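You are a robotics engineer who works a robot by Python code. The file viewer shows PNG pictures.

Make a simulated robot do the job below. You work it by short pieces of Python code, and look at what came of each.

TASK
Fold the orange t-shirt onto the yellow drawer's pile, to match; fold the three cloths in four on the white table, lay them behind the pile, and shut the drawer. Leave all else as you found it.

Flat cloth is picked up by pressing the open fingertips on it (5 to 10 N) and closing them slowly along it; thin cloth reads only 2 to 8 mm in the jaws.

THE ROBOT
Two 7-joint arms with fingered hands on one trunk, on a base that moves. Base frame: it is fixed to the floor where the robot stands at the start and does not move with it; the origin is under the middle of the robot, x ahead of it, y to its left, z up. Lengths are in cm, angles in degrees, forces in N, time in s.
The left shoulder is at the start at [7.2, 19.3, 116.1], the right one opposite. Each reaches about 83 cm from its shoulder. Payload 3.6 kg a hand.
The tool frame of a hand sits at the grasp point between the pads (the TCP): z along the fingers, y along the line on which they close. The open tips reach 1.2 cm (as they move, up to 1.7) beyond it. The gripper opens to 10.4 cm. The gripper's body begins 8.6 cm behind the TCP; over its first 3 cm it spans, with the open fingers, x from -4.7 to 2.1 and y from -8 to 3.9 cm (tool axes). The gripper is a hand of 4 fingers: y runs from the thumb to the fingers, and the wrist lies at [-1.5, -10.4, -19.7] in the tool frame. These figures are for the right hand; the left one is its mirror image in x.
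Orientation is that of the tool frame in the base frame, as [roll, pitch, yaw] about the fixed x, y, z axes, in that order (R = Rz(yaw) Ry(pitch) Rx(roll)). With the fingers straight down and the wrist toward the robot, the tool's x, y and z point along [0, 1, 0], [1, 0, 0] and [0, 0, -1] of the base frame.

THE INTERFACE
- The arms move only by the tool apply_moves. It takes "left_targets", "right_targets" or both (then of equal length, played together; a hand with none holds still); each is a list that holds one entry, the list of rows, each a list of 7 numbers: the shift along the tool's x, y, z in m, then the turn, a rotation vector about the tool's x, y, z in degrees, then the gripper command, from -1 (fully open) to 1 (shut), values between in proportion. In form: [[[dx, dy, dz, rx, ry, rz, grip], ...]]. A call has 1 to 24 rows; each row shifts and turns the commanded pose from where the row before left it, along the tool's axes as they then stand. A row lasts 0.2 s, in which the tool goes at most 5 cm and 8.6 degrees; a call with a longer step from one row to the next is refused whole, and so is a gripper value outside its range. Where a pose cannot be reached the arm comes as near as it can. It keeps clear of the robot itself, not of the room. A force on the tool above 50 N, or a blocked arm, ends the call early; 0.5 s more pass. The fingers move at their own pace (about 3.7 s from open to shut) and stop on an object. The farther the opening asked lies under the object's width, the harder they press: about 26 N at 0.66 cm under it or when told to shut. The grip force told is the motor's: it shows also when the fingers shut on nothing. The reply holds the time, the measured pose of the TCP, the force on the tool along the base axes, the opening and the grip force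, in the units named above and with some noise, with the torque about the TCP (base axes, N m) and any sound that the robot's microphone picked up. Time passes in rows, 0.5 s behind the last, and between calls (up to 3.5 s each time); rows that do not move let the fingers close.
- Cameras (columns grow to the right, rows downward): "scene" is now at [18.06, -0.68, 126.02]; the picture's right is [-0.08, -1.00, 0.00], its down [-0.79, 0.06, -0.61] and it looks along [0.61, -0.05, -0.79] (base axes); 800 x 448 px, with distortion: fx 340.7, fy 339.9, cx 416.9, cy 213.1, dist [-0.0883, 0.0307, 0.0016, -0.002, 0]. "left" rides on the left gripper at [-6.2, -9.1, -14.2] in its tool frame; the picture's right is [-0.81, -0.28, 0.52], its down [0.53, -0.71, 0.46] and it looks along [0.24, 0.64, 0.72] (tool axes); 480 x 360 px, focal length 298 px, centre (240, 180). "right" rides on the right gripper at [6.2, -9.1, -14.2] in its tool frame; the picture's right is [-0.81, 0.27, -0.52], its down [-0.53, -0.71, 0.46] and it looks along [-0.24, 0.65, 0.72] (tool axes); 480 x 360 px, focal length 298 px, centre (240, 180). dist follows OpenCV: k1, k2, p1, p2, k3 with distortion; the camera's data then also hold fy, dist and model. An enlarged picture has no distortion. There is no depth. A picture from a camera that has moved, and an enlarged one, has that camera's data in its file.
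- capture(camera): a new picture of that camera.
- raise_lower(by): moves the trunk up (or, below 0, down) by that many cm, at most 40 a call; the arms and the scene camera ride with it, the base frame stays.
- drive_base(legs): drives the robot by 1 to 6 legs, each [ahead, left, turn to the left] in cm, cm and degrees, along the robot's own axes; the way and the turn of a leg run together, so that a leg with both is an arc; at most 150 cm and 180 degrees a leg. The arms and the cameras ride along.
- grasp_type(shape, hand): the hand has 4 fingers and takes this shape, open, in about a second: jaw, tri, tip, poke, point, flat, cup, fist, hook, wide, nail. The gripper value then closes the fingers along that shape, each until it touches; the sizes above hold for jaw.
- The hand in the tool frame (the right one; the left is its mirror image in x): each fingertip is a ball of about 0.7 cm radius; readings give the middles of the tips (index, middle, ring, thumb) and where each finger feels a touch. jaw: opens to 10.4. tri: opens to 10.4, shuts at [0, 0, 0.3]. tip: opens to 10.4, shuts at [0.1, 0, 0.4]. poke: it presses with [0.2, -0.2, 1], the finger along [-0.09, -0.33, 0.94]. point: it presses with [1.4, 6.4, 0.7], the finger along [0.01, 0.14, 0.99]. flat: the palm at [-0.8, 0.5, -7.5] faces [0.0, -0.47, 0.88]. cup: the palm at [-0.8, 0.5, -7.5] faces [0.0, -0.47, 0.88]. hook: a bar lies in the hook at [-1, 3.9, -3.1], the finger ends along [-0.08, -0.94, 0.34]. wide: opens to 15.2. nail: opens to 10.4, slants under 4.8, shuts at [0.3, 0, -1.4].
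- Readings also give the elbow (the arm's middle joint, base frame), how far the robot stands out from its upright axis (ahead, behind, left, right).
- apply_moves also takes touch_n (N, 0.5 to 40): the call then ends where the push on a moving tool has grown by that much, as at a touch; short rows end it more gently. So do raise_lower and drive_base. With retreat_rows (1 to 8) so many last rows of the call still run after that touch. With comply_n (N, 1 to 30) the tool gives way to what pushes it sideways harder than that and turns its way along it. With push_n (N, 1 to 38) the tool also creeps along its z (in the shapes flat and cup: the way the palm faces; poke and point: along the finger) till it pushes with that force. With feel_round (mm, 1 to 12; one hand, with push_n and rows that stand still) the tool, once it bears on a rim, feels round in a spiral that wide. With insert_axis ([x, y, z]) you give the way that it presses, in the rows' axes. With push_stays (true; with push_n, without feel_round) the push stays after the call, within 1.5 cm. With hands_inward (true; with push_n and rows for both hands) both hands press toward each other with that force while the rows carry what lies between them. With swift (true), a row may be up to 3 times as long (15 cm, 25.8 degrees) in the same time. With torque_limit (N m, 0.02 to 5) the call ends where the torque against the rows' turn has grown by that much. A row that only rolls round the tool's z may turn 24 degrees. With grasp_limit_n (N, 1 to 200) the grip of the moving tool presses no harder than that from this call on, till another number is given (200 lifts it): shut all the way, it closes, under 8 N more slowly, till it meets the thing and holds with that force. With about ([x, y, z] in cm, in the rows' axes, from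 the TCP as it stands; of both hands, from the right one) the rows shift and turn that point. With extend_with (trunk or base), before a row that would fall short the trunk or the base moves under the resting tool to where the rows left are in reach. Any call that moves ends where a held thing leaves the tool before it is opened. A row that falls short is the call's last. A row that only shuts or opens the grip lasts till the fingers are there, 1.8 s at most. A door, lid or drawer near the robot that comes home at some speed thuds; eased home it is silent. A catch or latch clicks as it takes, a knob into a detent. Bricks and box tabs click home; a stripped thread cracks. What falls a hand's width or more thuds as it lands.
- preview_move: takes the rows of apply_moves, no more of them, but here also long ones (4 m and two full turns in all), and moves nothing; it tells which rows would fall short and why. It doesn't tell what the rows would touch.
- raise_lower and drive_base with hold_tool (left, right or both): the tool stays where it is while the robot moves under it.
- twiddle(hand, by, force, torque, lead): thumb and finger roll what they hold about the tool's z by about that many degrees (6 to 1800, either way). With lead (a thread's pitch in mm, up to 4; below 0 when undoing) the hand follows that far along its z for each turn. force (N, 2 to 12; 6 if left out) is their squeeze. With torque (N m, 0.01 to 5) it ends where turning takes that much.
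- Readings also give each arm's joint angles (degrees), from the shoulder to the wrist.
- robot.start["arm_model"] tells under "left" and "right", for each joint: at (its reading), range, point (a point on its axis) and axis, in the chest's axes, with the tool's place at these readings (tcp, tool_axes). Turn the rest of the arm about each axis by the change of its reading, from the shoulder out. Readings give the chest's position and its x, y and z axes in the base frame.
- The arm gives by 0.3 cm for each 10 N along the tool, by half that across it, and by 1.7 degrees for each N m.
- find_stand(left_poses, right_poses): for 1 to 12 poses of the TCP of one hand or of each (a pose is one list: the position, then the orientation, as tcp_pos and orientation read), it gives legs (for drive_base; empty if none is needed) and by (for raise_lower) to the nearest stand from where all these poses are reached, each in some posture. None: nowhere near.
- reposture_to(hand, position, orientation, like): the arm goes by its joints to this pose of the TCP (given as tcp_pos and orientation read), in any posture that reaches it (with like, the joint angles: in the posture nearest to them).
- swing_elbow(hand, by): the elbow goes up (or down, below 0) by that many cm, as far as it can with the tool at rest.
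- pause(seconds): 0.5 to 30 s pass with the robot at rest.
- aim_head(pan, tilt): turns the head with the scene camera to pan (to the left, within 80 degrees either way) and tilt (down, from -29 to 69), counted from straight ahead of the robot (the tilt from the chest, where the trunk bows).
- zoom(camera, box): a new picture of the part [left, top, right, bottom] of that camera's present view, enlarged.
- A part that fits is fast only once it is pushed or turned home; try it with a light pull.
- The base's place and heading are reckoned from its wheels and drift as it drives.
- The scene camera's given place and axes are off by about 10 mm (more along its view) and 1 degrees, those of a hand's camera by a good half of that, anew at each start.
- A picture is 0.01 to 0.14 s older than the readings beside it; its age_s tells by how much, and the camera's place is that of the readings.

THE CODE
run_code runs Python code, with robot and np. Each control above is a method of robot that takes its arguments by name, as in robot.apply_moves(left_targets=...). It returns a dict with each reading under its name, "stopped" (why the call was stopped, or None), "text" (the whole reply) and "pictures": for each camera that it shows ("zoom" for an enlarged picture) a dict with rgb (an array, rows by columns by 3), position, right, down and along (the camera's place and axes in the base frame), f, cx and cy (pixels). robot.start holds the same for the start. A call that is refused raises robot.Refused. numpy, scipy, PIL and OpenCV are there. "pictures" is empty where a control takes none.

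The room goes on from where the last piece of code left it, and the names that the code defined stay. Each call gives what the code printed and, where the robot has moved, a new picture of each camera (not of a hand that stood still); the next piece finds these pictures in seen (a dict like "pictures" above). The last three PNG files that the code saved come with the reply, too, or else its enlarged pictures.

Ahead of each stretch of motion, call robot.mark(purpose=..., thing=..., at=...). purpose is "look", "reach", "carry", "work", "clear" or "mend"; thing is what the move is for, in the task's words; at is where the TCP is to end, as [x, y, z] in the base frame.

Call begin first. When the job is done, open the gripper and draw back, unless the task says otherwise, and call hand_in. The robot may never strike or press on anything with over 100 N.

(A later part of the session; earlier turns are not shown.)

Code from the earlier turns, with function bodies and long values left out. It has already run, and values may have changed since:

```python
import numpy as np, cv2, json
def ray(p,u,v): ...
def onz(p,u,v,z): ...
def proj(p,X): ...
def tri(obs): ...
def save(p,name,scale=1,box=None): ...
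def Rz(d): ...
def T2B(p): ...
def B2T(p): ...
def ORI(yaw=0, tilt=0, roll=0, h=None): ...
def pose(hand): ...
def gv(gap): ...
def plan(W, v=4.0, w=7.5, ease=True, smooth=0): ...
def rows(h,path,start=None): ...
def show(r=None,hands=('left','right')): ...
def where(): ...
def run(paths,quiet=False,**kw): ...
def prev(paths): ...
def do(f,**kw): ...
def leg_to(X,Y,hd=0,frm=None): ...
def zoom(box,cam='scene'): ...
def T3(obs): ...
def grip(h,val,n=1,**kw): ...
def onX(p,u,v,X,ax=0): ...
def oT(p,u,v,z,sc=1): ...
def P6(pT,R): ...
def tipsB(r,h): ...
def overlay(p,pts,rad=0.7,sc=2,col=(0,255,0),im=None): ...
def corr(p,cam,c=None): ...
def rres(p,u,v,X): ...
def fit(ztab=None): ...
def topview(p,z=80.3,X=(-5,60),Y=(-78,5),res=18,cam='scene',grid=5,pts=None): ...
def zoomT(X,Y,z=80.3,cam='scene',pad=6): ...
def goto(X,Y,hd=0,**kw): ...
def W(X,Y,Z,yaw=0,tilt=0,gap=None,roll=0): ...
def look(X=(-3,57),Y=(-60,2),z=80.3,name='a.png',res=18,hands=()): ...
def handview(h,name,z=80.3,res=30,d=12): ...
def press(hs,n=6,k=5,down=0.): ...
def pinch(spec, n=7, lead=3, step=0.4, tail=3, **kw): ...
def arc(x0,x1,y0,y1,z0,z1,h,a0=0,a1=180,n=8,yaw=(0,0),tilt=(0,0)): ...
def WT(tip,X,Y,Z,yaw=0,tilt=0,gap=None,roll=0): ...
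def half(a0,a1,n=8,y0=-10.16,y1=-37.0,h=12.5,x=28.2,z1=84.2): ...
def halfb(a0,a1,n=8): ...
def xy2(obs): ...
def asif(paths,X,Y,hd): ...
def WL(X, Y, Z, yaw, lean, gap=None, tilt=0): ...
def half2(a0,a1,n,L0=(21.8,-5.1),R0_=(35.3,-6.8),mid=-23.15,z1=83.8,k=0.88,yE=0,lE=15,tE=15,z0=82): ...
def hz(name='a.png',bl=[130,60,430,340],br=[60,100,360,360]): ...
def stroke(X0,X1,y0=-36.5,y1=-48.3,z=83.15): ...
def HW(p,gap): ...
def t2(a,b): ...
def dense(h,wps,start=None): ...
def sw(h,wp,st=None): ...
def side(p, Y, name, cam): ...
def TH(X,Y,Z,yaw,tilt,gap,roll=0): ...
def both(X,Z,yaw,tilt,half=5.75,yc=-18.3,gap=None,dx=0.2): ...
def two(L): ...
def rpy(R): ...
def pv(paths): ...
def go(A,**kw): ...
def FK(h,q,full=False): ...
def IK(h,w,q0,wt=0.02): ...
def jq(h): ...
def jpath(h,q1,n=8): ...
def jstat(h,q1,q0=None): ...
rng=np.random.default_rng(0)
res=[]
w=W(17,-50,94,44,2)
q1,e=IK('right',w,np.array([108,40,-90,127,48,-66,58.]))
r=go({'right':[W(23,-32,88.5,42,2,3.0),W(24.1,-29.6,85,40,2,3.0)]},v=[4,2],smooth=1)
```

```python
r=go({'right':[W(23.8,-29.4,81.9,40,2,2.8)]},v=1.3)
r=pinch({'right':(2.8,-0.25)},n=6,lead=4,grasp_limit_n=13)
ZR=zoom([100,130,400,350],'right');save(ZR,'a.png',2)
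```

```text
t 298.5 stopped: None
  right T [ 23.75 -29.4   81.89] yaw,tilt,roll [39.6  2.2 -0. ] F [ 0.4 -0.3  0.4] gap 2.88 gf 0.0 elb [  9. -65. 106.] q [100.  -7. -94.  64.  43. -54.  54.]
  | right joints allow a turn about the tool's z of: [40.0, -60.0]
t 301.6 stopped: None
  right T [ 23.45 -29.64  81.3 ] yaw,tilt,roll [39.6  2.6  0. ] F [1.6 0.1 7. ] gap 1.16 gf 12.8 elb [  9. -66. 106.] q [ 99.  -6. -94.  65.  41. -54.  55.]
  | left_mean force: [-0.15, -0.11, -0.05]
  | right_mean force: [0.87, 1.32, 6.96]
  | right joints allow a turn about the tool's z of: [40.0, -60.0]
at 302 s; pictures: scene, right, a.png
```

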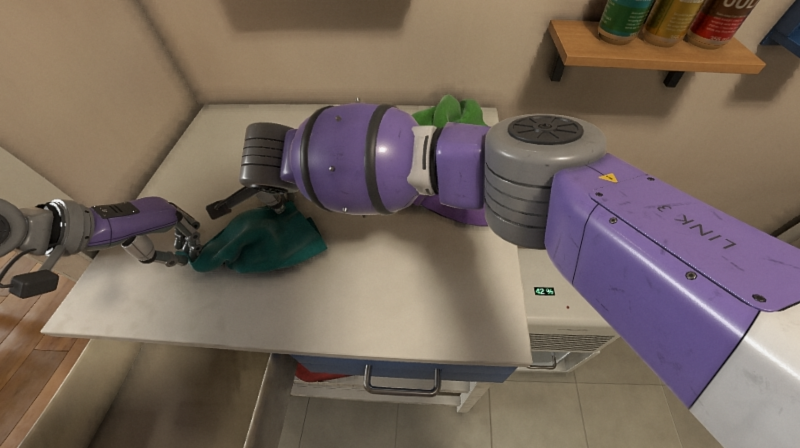

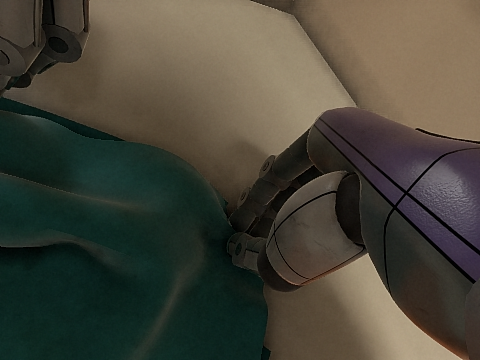

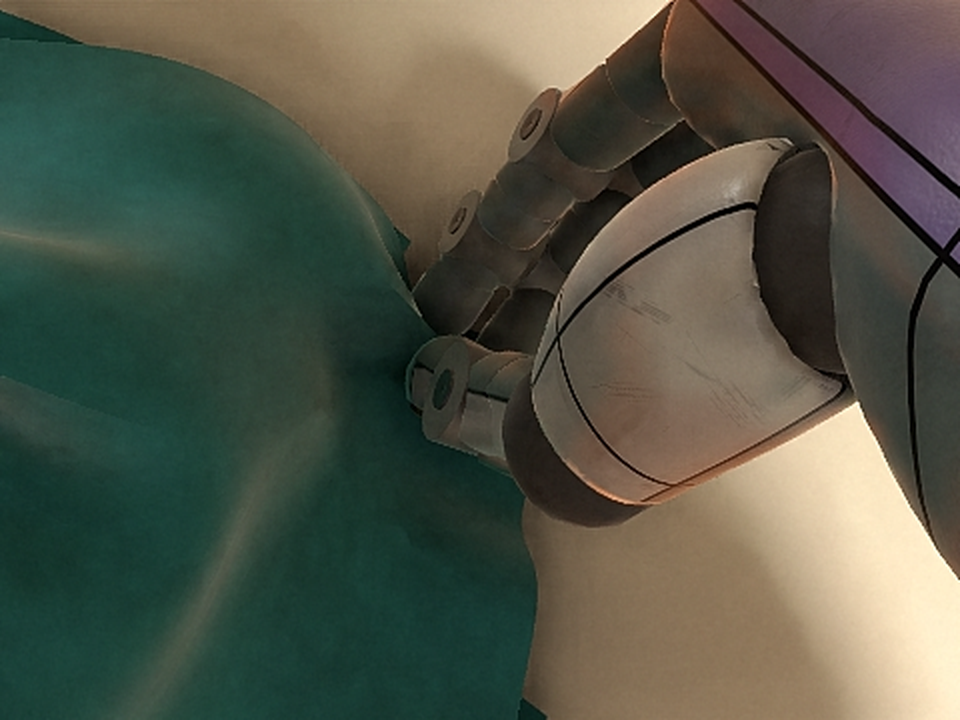

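```python
robot.mark(purpose='work',thing='teal cloth',at=T2B([15,-35,106]).tolist())
r=go({'left':[W(11.5,-19.2,84.5,-29,0),W(13,-22.5,92,-20,4)],'right':[W(23.4,-29.8,83,39,2),W(19,-37.5,92,25,4)]},v=[0.7,2.2],smooth=1)
Z=zoom([150,120,400,300]);save(Z,'a.png',1.6)
```

```text
t 304.2 stopped: None
  left T [ 13.08 -22.48  91.96] yaw,tilt,roll [-20.    3.8  -0.4] F [-0.3  0.4 -0.3] gap 0.86 gf 13.7 elb [-24.  -6. 113.] q [ 59.  84. -37. 122.  76. -46.  10.]
  right T [ 18.99 -37.48  91.73] yaw,tilt,roll [25.3  3.6 -0.2] F [ 0.3 -0.6  0.1] gap 0.84 gf 12.7 elb [ 12. -73. 110.] q [107.   7. -88. 100.  40. -83.  77.]
  | left joints allow a turn about the tool's z of: [190.0, -140.0]
  | right joints allow a turn about the tool's z of: [90.0, -140.0]
at 304 s; pictures: scene, right, left, a.png
```

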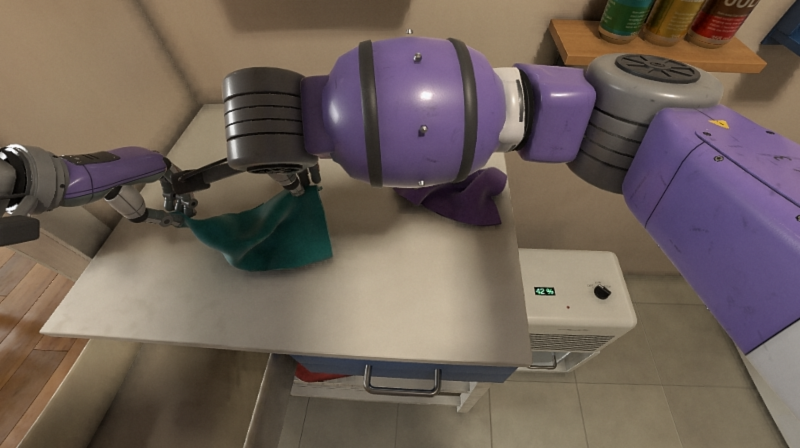

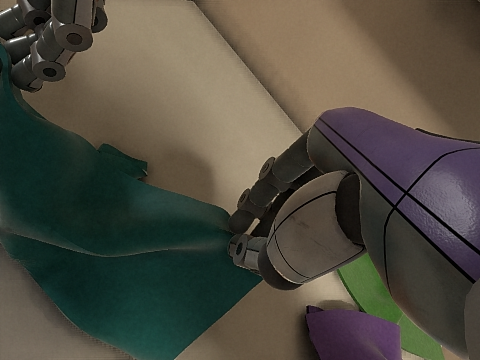

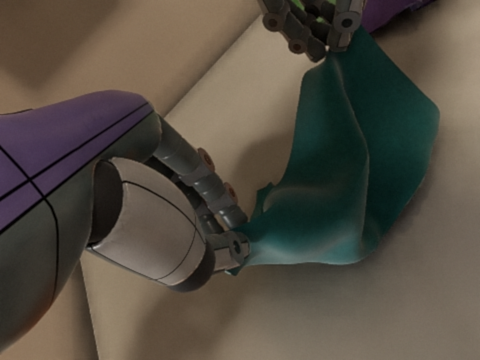

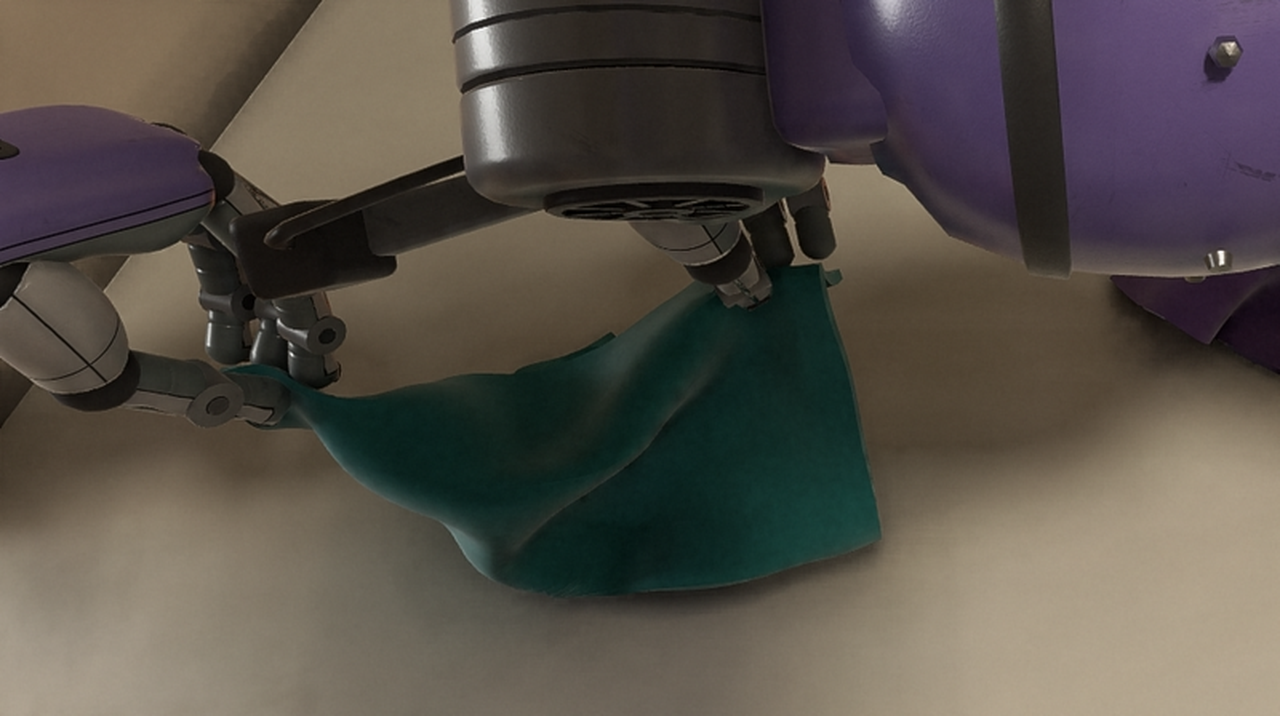

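```python
def BB(X,Z,tilt,half,yc,toe=8,gap=None,dx=0): return W(X+dx,yc+half,Z,-toe,tilt,gap),W(X-dx,yc-half,Z,toe,tilt,gap)
r=go(two([BB(15,107,10,9.3,-34.5,10)]),v=3)
Z=zoom([130,20,450,300]);save(Z,'a.png',1.6)
```

```text
t 306.6 stopped: None
  left T [ 14.95 -25.19 107.07] yaw,tilt,roll [-9.7  9.9  0.3] F [ 0.  -0.1 -0.6] gap 0.86 gf 12.9 elb [-20.  -7. 113.] q [ 80.  76. -29. 128.  74. -73.  29.]
  right T [ 14.96 -43.83 107.05] yaw,tilt,roll [9.9 9.8 0. ] F [ 0.  -0.3  0.1] gap 0.76 gf 12.8 elb [ 11. -75. 124.] q [ 132.   12.  -85.  118.   59. -102.  100.]
  | left joints allow a turn about the tool's z of: [200.0, -150.0]
  | right joints allow a turn about the tool's z of: [90.0, -240.0]
at 307 s; pictures: scene, right, left, a.png
```

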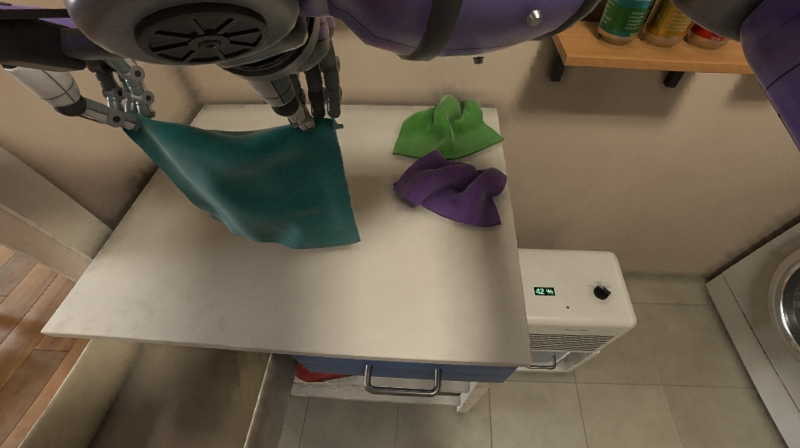

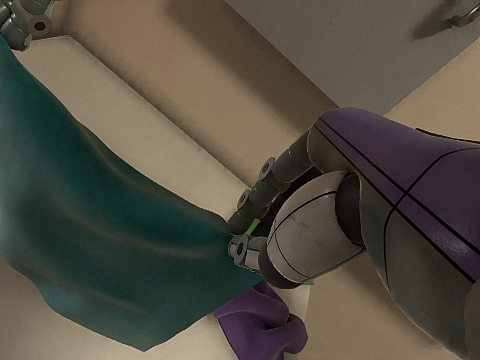

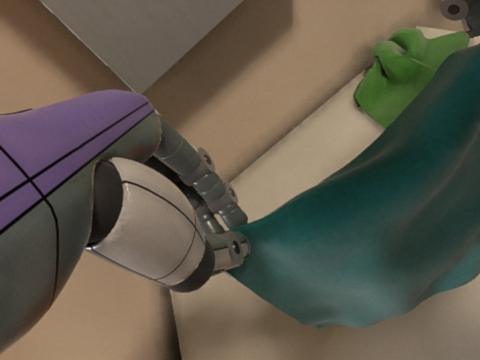

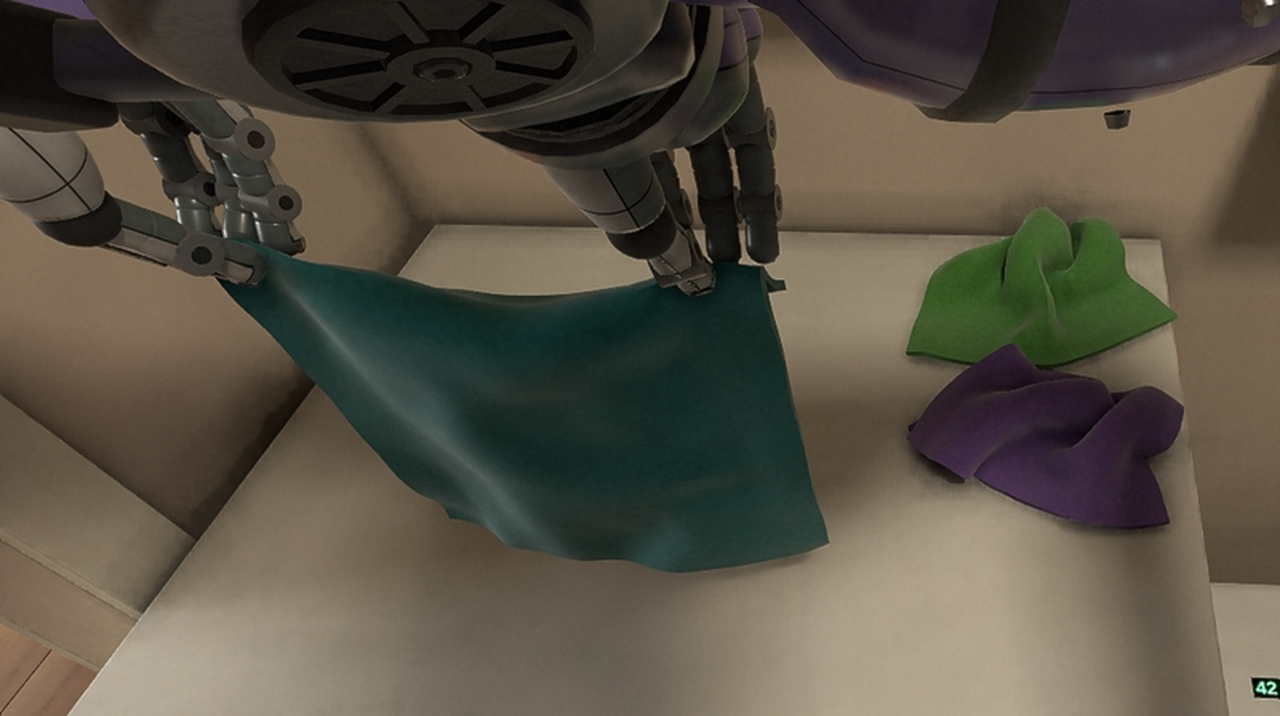

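```python
q=corr(Z,'scene');pr=corr(seen['right'],'right');pl=corr(seen['left'],'left');s=1.6
print('BR',T3([(q,829/s,543/s),(pr,143,351)]))
print('BL?',T3([(q,449/s,517/s),(pl,319,326)]))
ZL=zoom([230,160,480,360],'left');save(ZL,'a.png',2)
ZR=zoom([0,160,280,360],'right');save(ZR,'b.png',2)
Z2=zoom([190,180,380,270]);save(Z2,'c.png',1.6)
```

```text
BR (array([ 14.59, -46.23,  87.42]), [0.43, 0.43])
BL? (array([ 16.33, -22.89,  87.23]), [0.37, 0.37])
at 311 s; pictures: a.png, b.png, c.png
```

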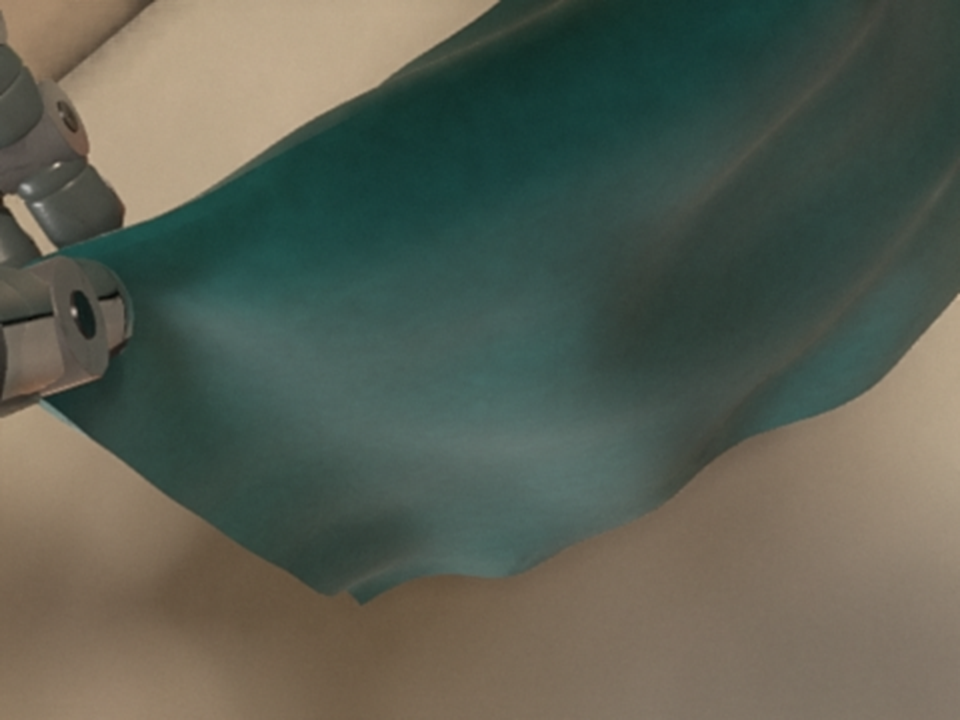

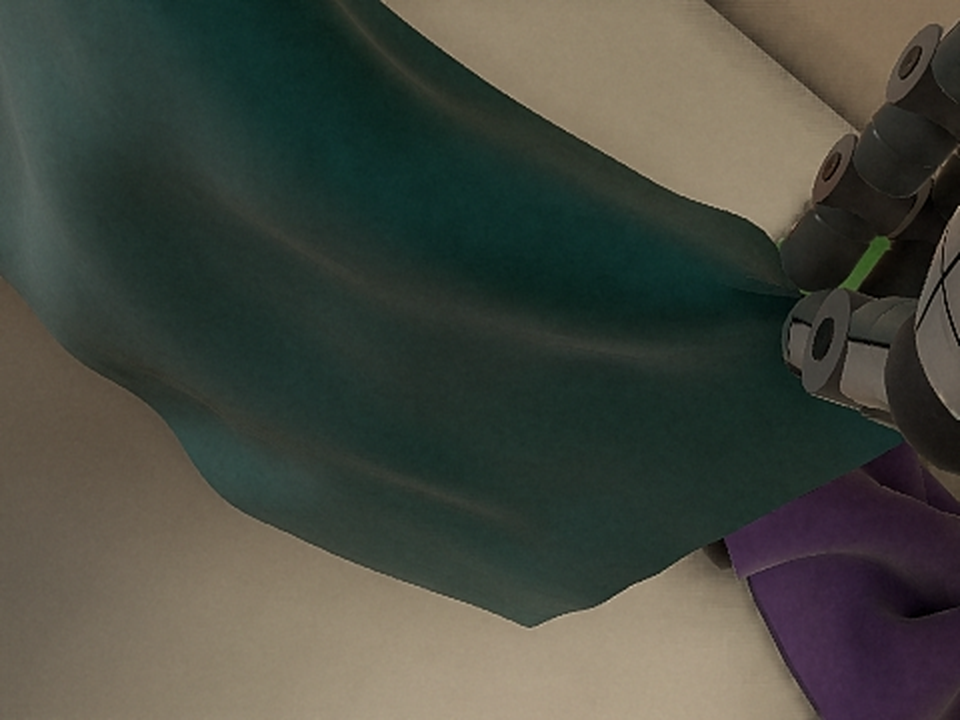

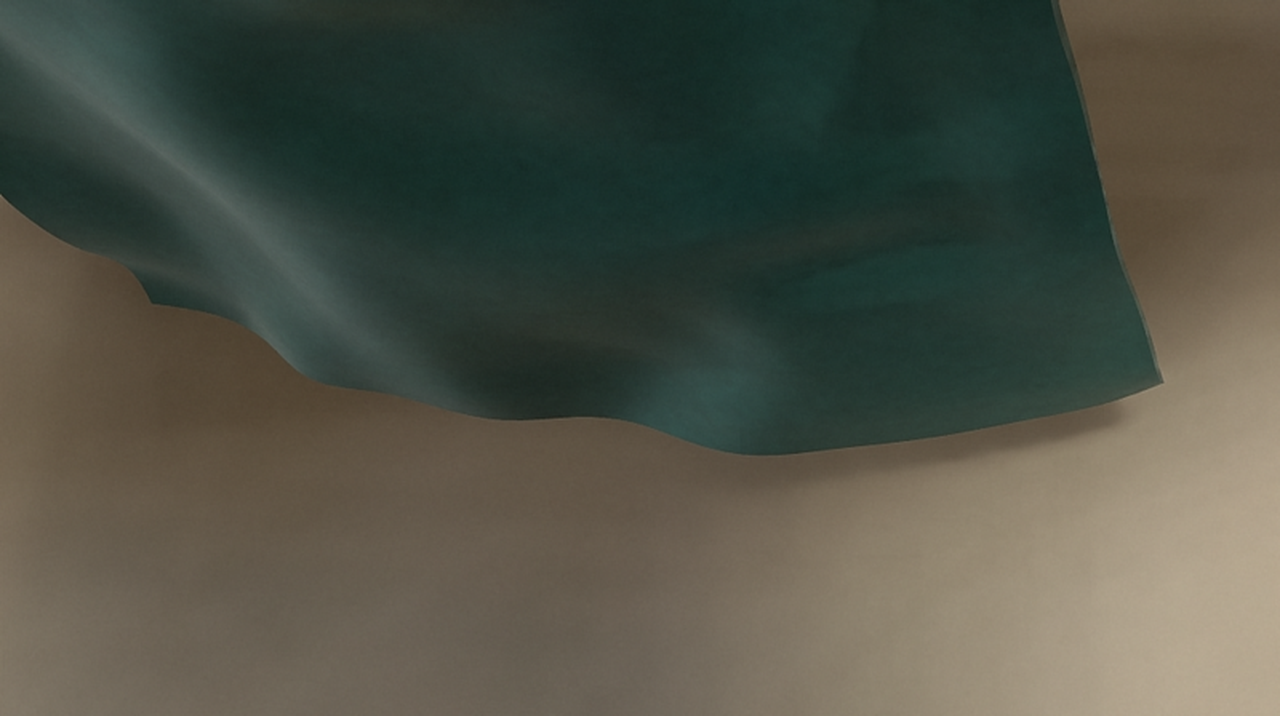

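```python
robot.mark(purpose='work',thing='teal cloth',at=T2B([33.5,-31.5,83.5]).tolist())
r=go(two([BB(14,102,10,9.6,-32,9),BB(19,98.3,10,9.6,-31.7,9),BB(27,90.5,12,9.65,-31.5,8),BB(33.8,83.6,14,9.65,-31.5,7)]),v=[2.6,2.6,2.6,2],smooth=1)
Za=look((5,45),(-52,-12),80.4,'a.png',22,hands=['left','right'])
```

```text
t 312.2 stopped: stopped in row 6 (right hand): the held thing left the tool; the commanded pose is now the measured one
  left T [ 18.77 -22.27  98.23] yaw,tilt,roll [-9.1  9.9 -0.2] F [-0.2  0.5 -0.1] gap 0.86 gf 13.0 elb [-20.  -7. 110.] q [ 69.  75. -34. 119.  66. -58.  24.]
  right T [ 18.85 -41.33  98.35] yaw,tilt,roll [ 8.8 10.2 -0.2] F [ 0.4 -0.1  0.4] gap 0.0 gf 5.2 elb [ 12. -73. 120.] q [126.   8. -97. 109.  49. -92. 103.]
  | left joints allow a turn about the tool's z of: [190.0, -140.0]
  | right joints allow a turn about the tool's z of: [90.0, -210.0]
  | stopped in row 6 (right hand): the held thing left the tool; the commanded pose is now the measured one
at 313 s; pictures: scene, right, left, a.png
```

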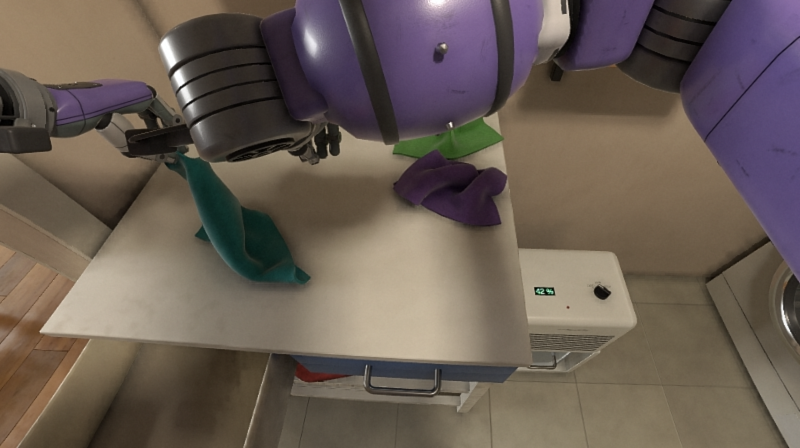

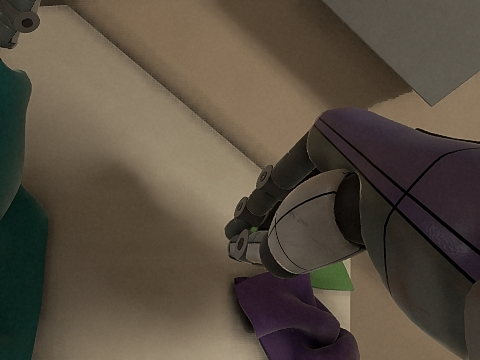

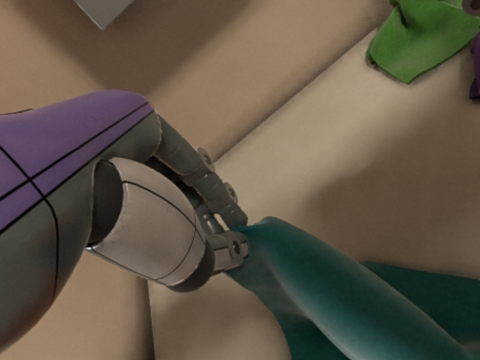

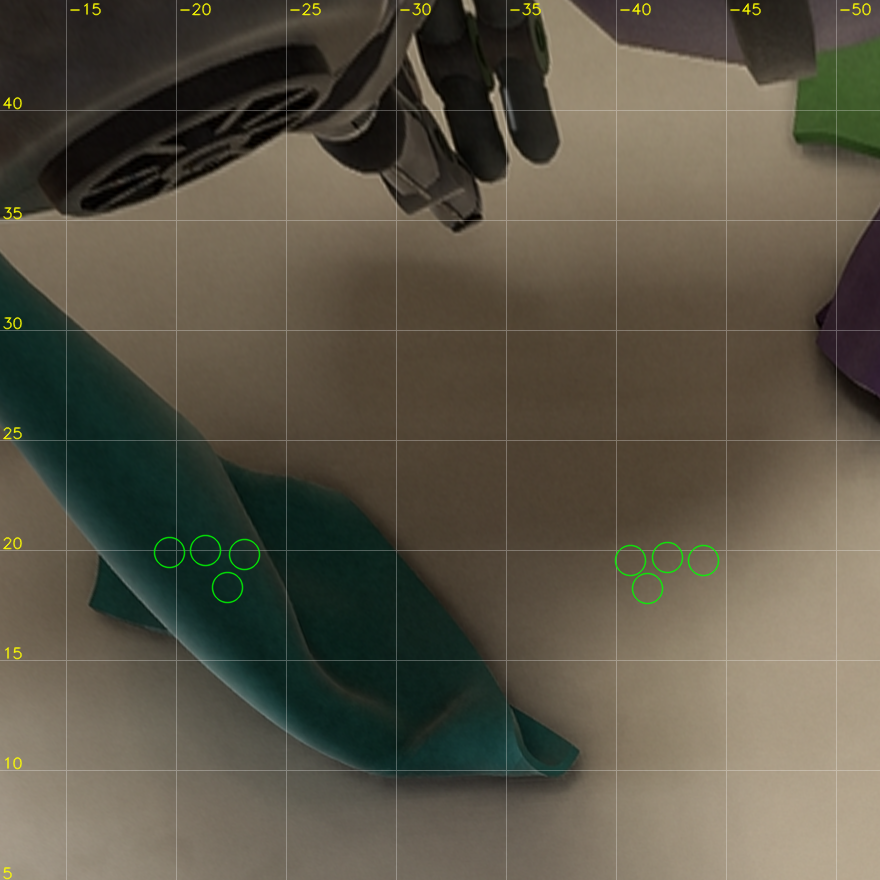

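```python
Z=zoom([150,140,340,300]);save(Z,'a.png',1.8)
ZL=zoom([200,180,480,360],'left');save(ZL,'b.png',2)
```

```text
at 313 s; pictures: a.png, b.png
```

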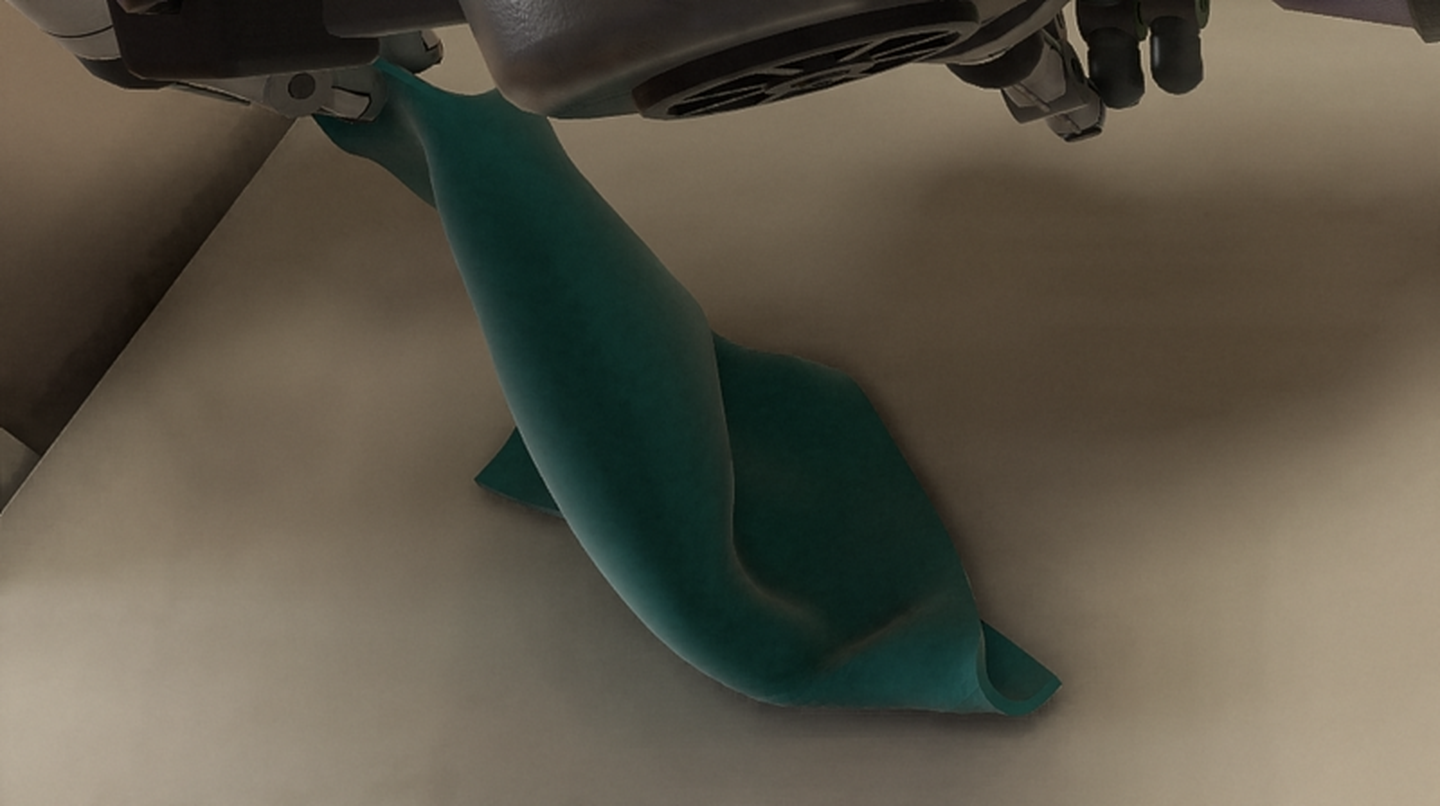

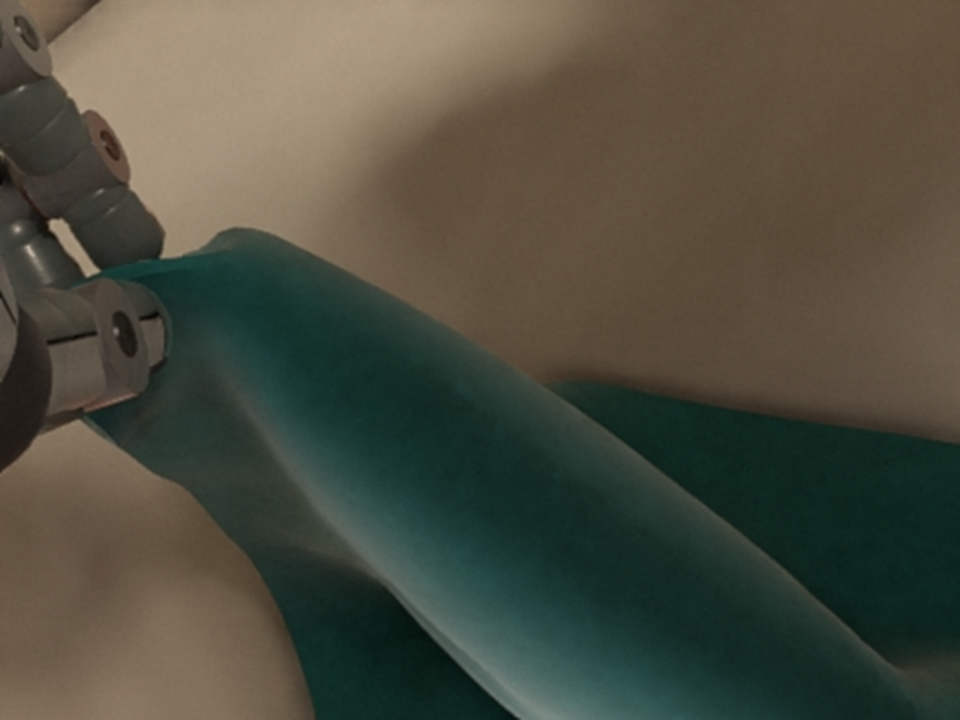

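```python
robot.mark(purpose='mend',thing='teal cloth',at=T2B([20,-29,82]).tolist())
r=go({'left':[W(23,-13.3,91,-6,8)],'right':[W(19,-34,88.5,28,4,4.2)]},v=2.0)
Z=zoom([130,140,340,310]);save(Z,'a.png',1.8)
p=handview('right','b.png',z=80.6,res=26,d=13)
```

```text
t 315.2 stopped: None
  left T [ 23.1  -13.26  90.99] yaw,tilt,roll [-6.3  8.1  0.2] F [-0.1 -0.1  0.3] gap 0.86 gf 12.7 elb [-19.  -8. 107.] q [ 67.  69. -36.  96.  70. -50.   5.]
  right T [ 19.   -33.96  88.48] yaw,tilt,roll [28.   3.7  0. ] F [ 0.3 -0.6  0.4] gap 4.16 gf 0.1 elb [ 12. -69. 114.] q [ 116.    1. -102.   92.   45.  -69.   85.]
  | left joints allow a turn about the tool's z of: [100.0, -190.0]
  | right joints allow a turn about the tool's z of: [70.0, -50.0]
at 315 s; pictures: scene, right, left, a.png, b.png
```

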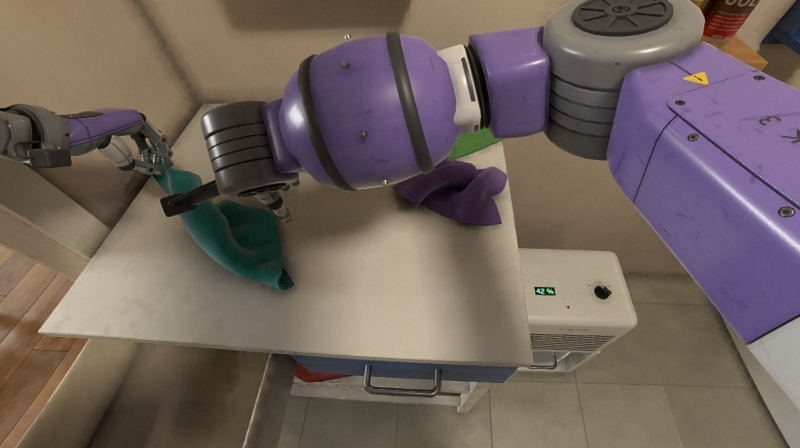

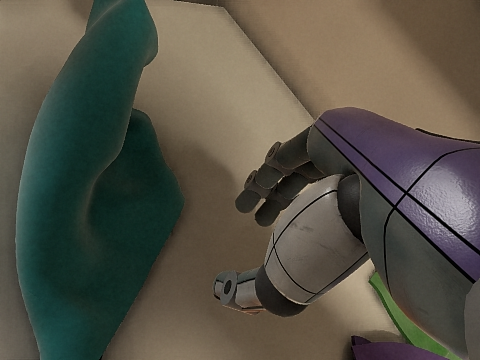

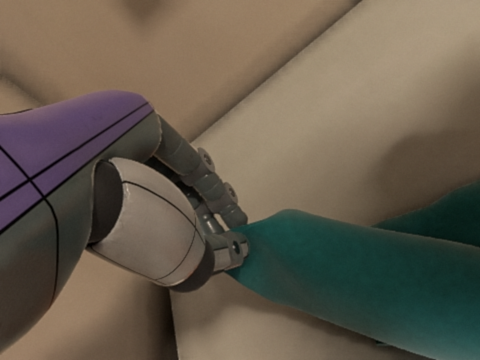

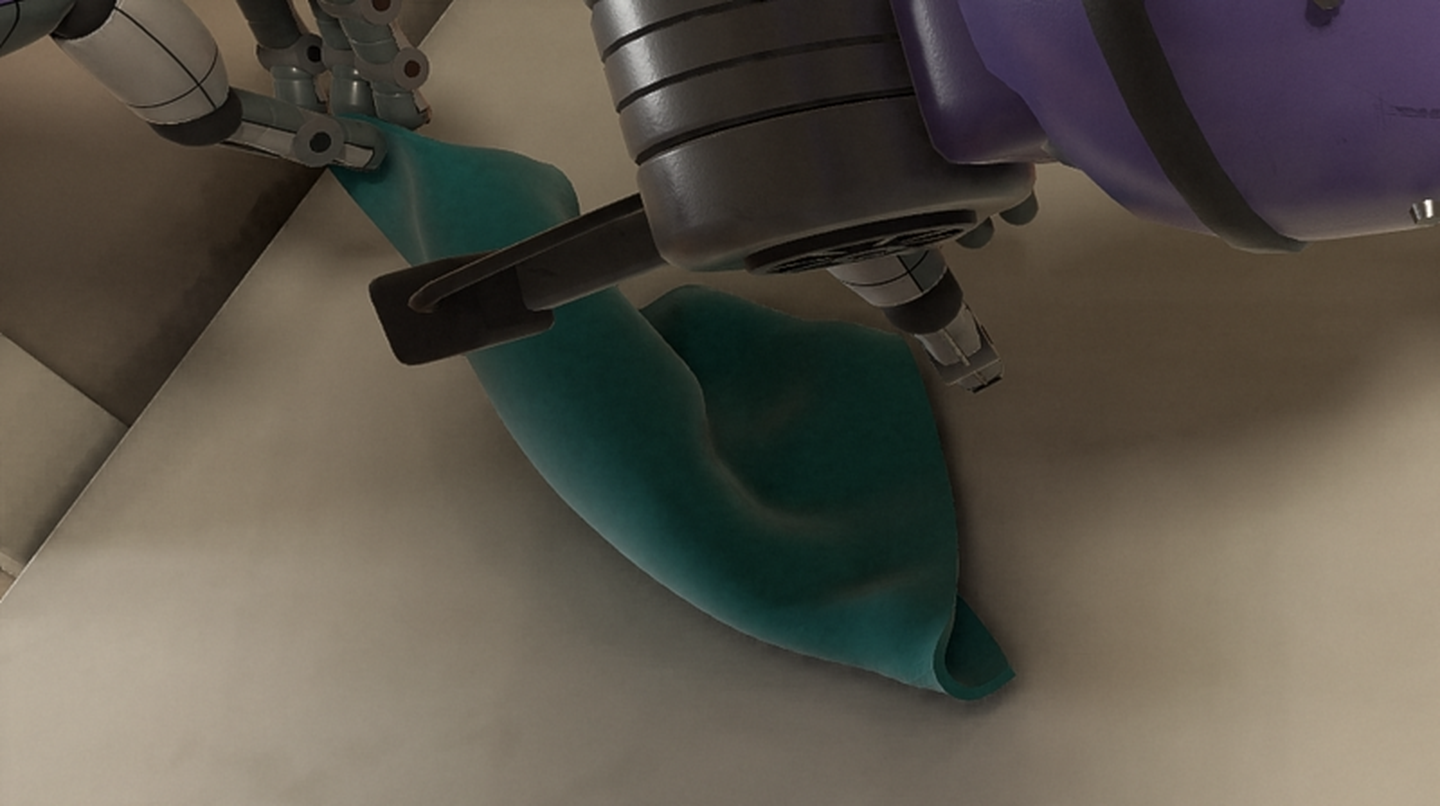

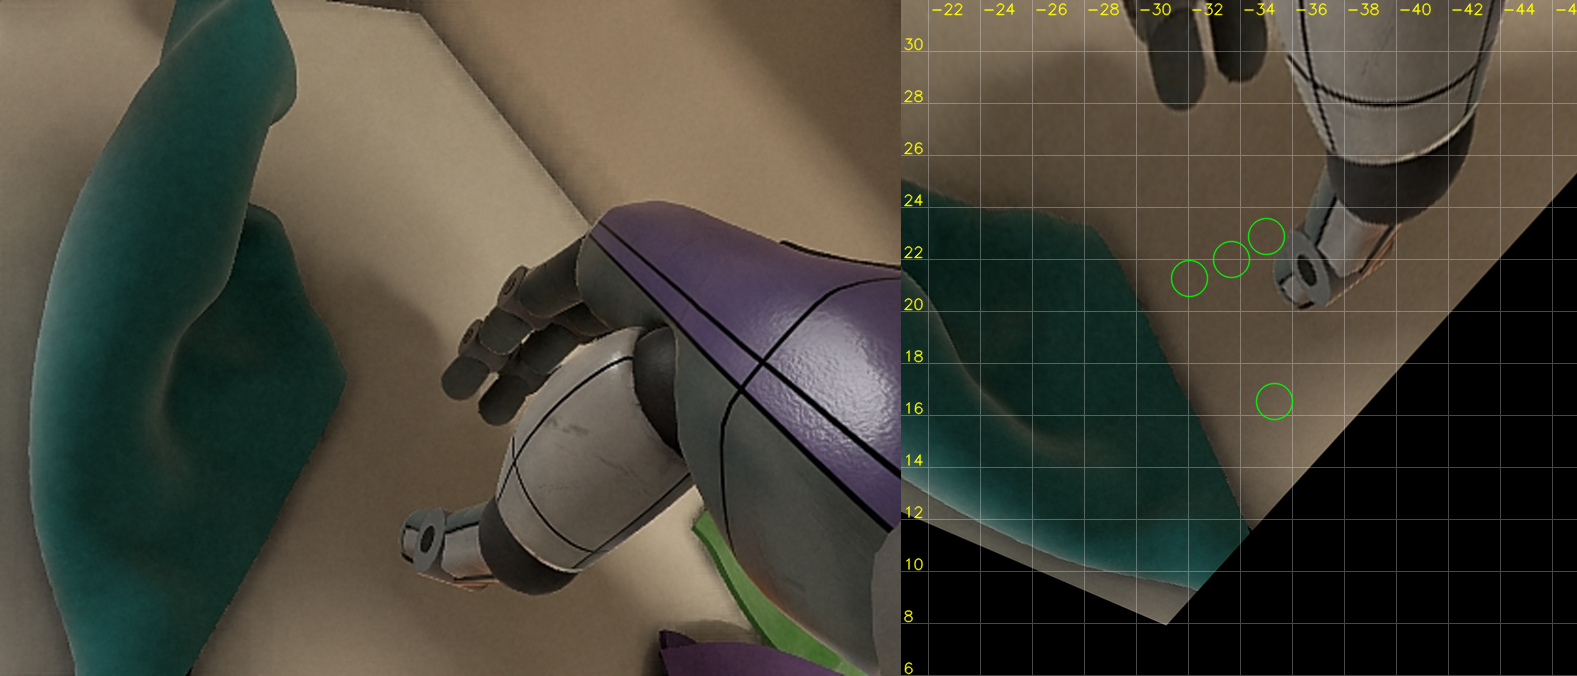

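```python
ZR=zoom([100,90,220,260],'right');im=np.clip(ZR['rgb'].astype(float)*1.6,0,255).astype(np.uint8);save(im,'a.png',2)
Z=zoom([215,185,305,245]);im=np.clip(Z['rgb'].astype(float)*1.8,0,255).astype(np.uint8);save(im,'b.png',1.6)
q=corr(Z,'scene');qr=corr(ZR,'right')
```

```text
at 315 s; pictures: a.png, b.png
```

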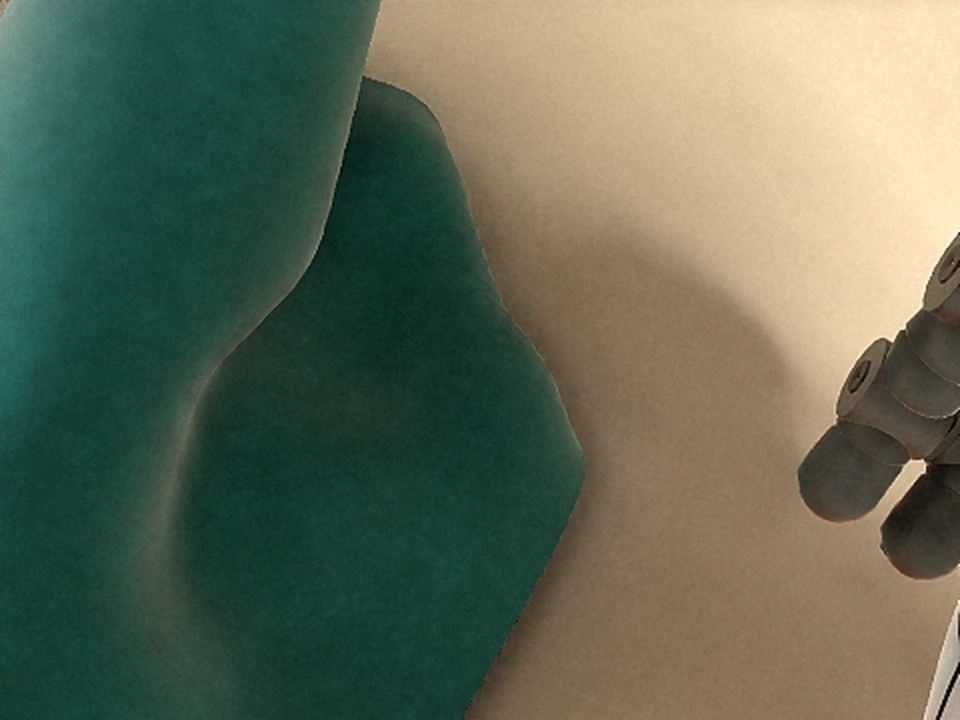

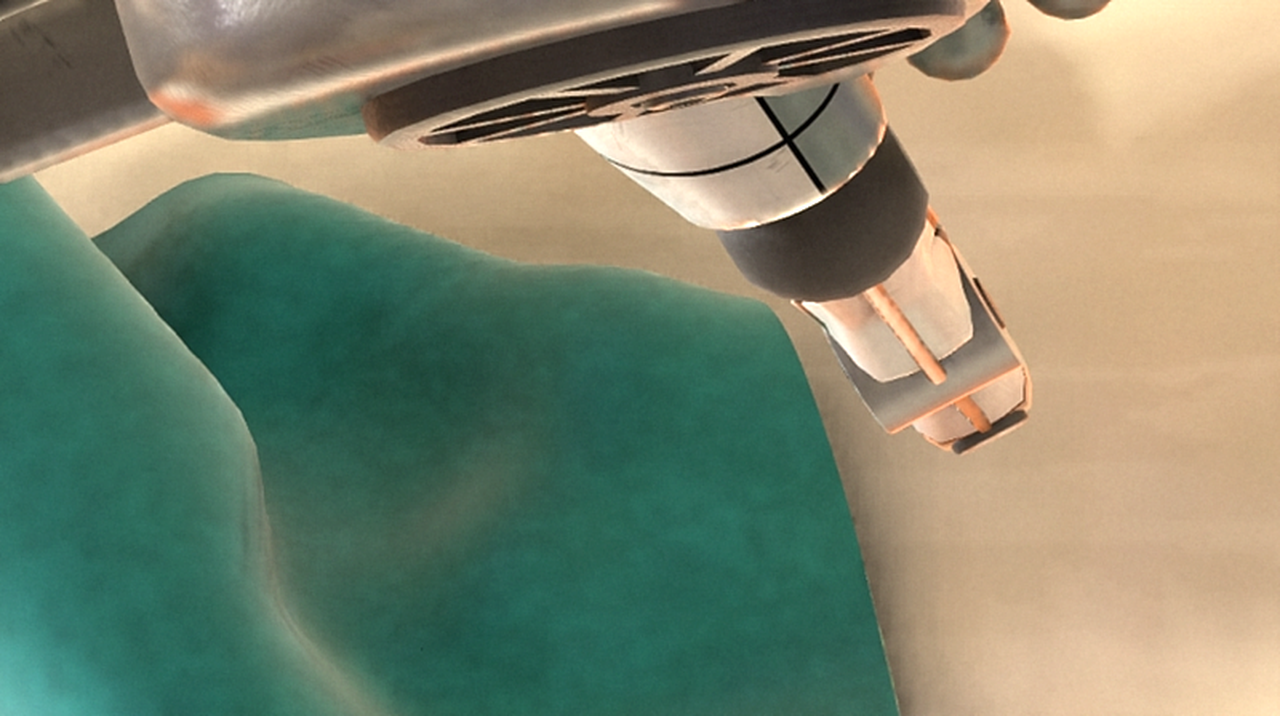

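```python
A={'left':[W(22,-20,102,-35,14),W(20,-29,113,-70,20)],'right':[WL(19,-44,92,15,20,5.5),WL(19,-53,95,0,45,6)]}
r=go(A,v=3,smooth=1)
Z=zoom([130,0,450,300]);save(Z,'a.png',1.6)
```

```text
t 318.0 stopped: None
  left T [ 20.08 -28.96 113.07] yaw,tilt,roll [-69.7  20.1   0. ] F [-0.4  0.2 -0.6] gap 0.88 gf 12.7 elb [ -7. -12. 111.] q [ 96.  50. -29.  84. 113. -92. -42.]
  right T [ 18.93 -53.02  95.  ] yaw,tilt,roll [-0.   0.2 45.2] F [ 0.3 -1.3  1.2] gap 5.72 gf 0.1 elb [  4. -96. 110.] q [103.  54. -91. 132.  27. -50. 122.]
  | left joints allow a turn about the tool's z of: [50.0, -240.0]
  | right joints allow a turn about the tool's z of: [90.0, -360.0]
at 318 s; pictures: scene, right, left, a.png
```

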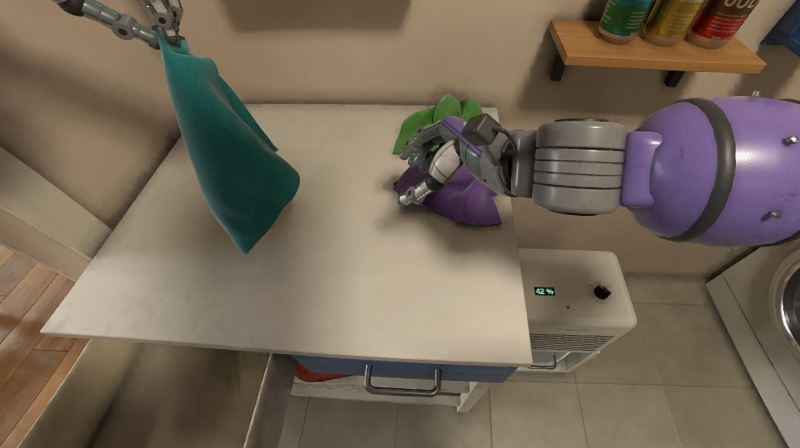

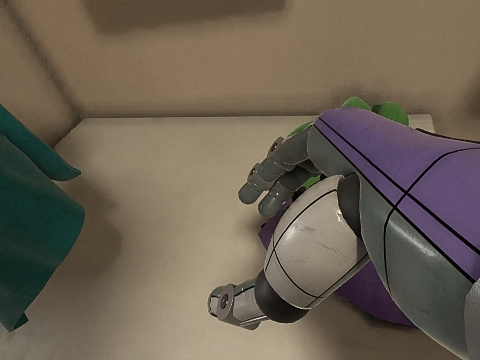

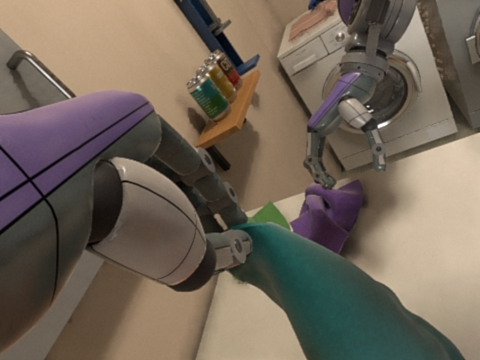

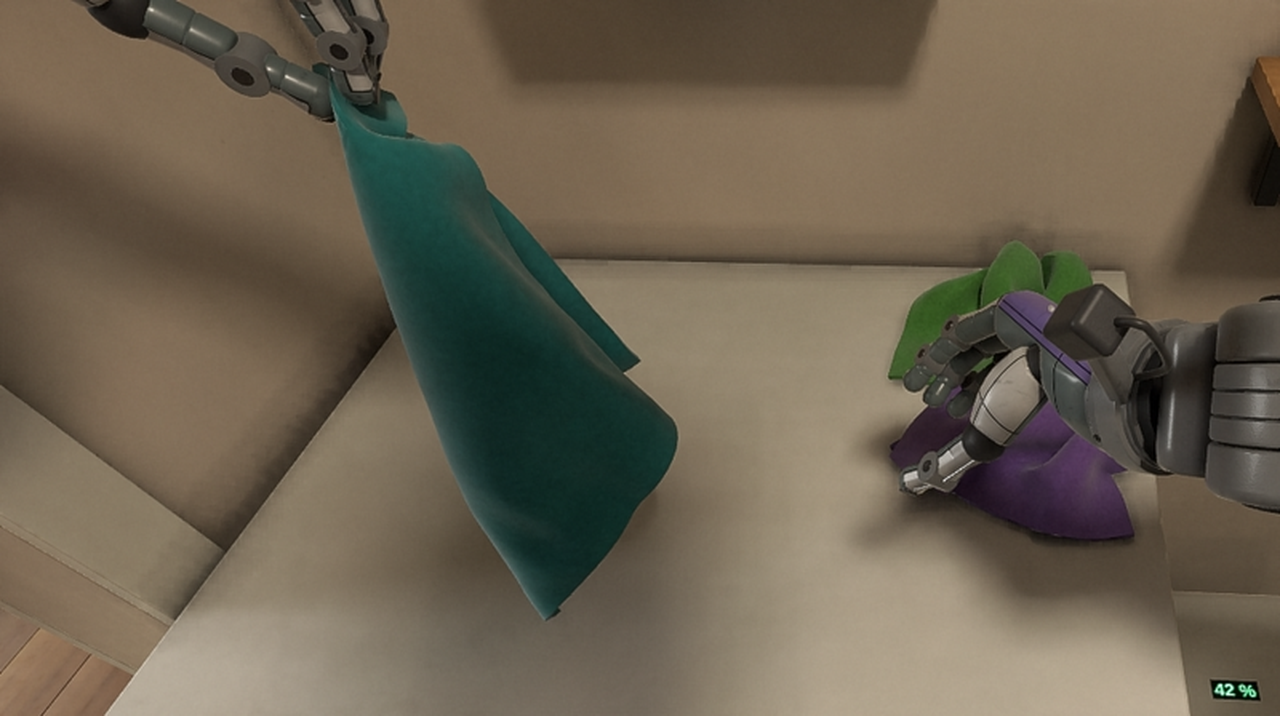

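```python
def br(p,k=1.6): return np.clip(p['rgb'].astype(float)*k,0,255).astype(np.uint8)
ZR=zoom([0,90,200,350],'right');save(br(ZR,1.5),'a.png',2.4)
Z=zoom([190,90,350,260]);save(br(Z,1.5),'b.png',1.8)
ps=corr(robot.capture(camera='scene')['pictures']['scene'],'scene');pr=corr(robot.capture(camera='right')['pictures']['right'],'right')
print('D',T3([(ps,278,149),(pr,81,173)]));print('B bend',T3([(ps,299,180),(pr,84,212)]));print('C',T3([(ps,247,254),(pr,9,332)]))
```

```text
D (array([ 26.06, -32.58,  92.57]), [0.09, 0.09])
B bend (array([ 20.85, -37.14,  92.27]), [0.52, 0.52])
C (array([ 12.05, -29.44,  84.75]), [0.04, 0.04])
at 324 s; pictures: a.png, b.png
```

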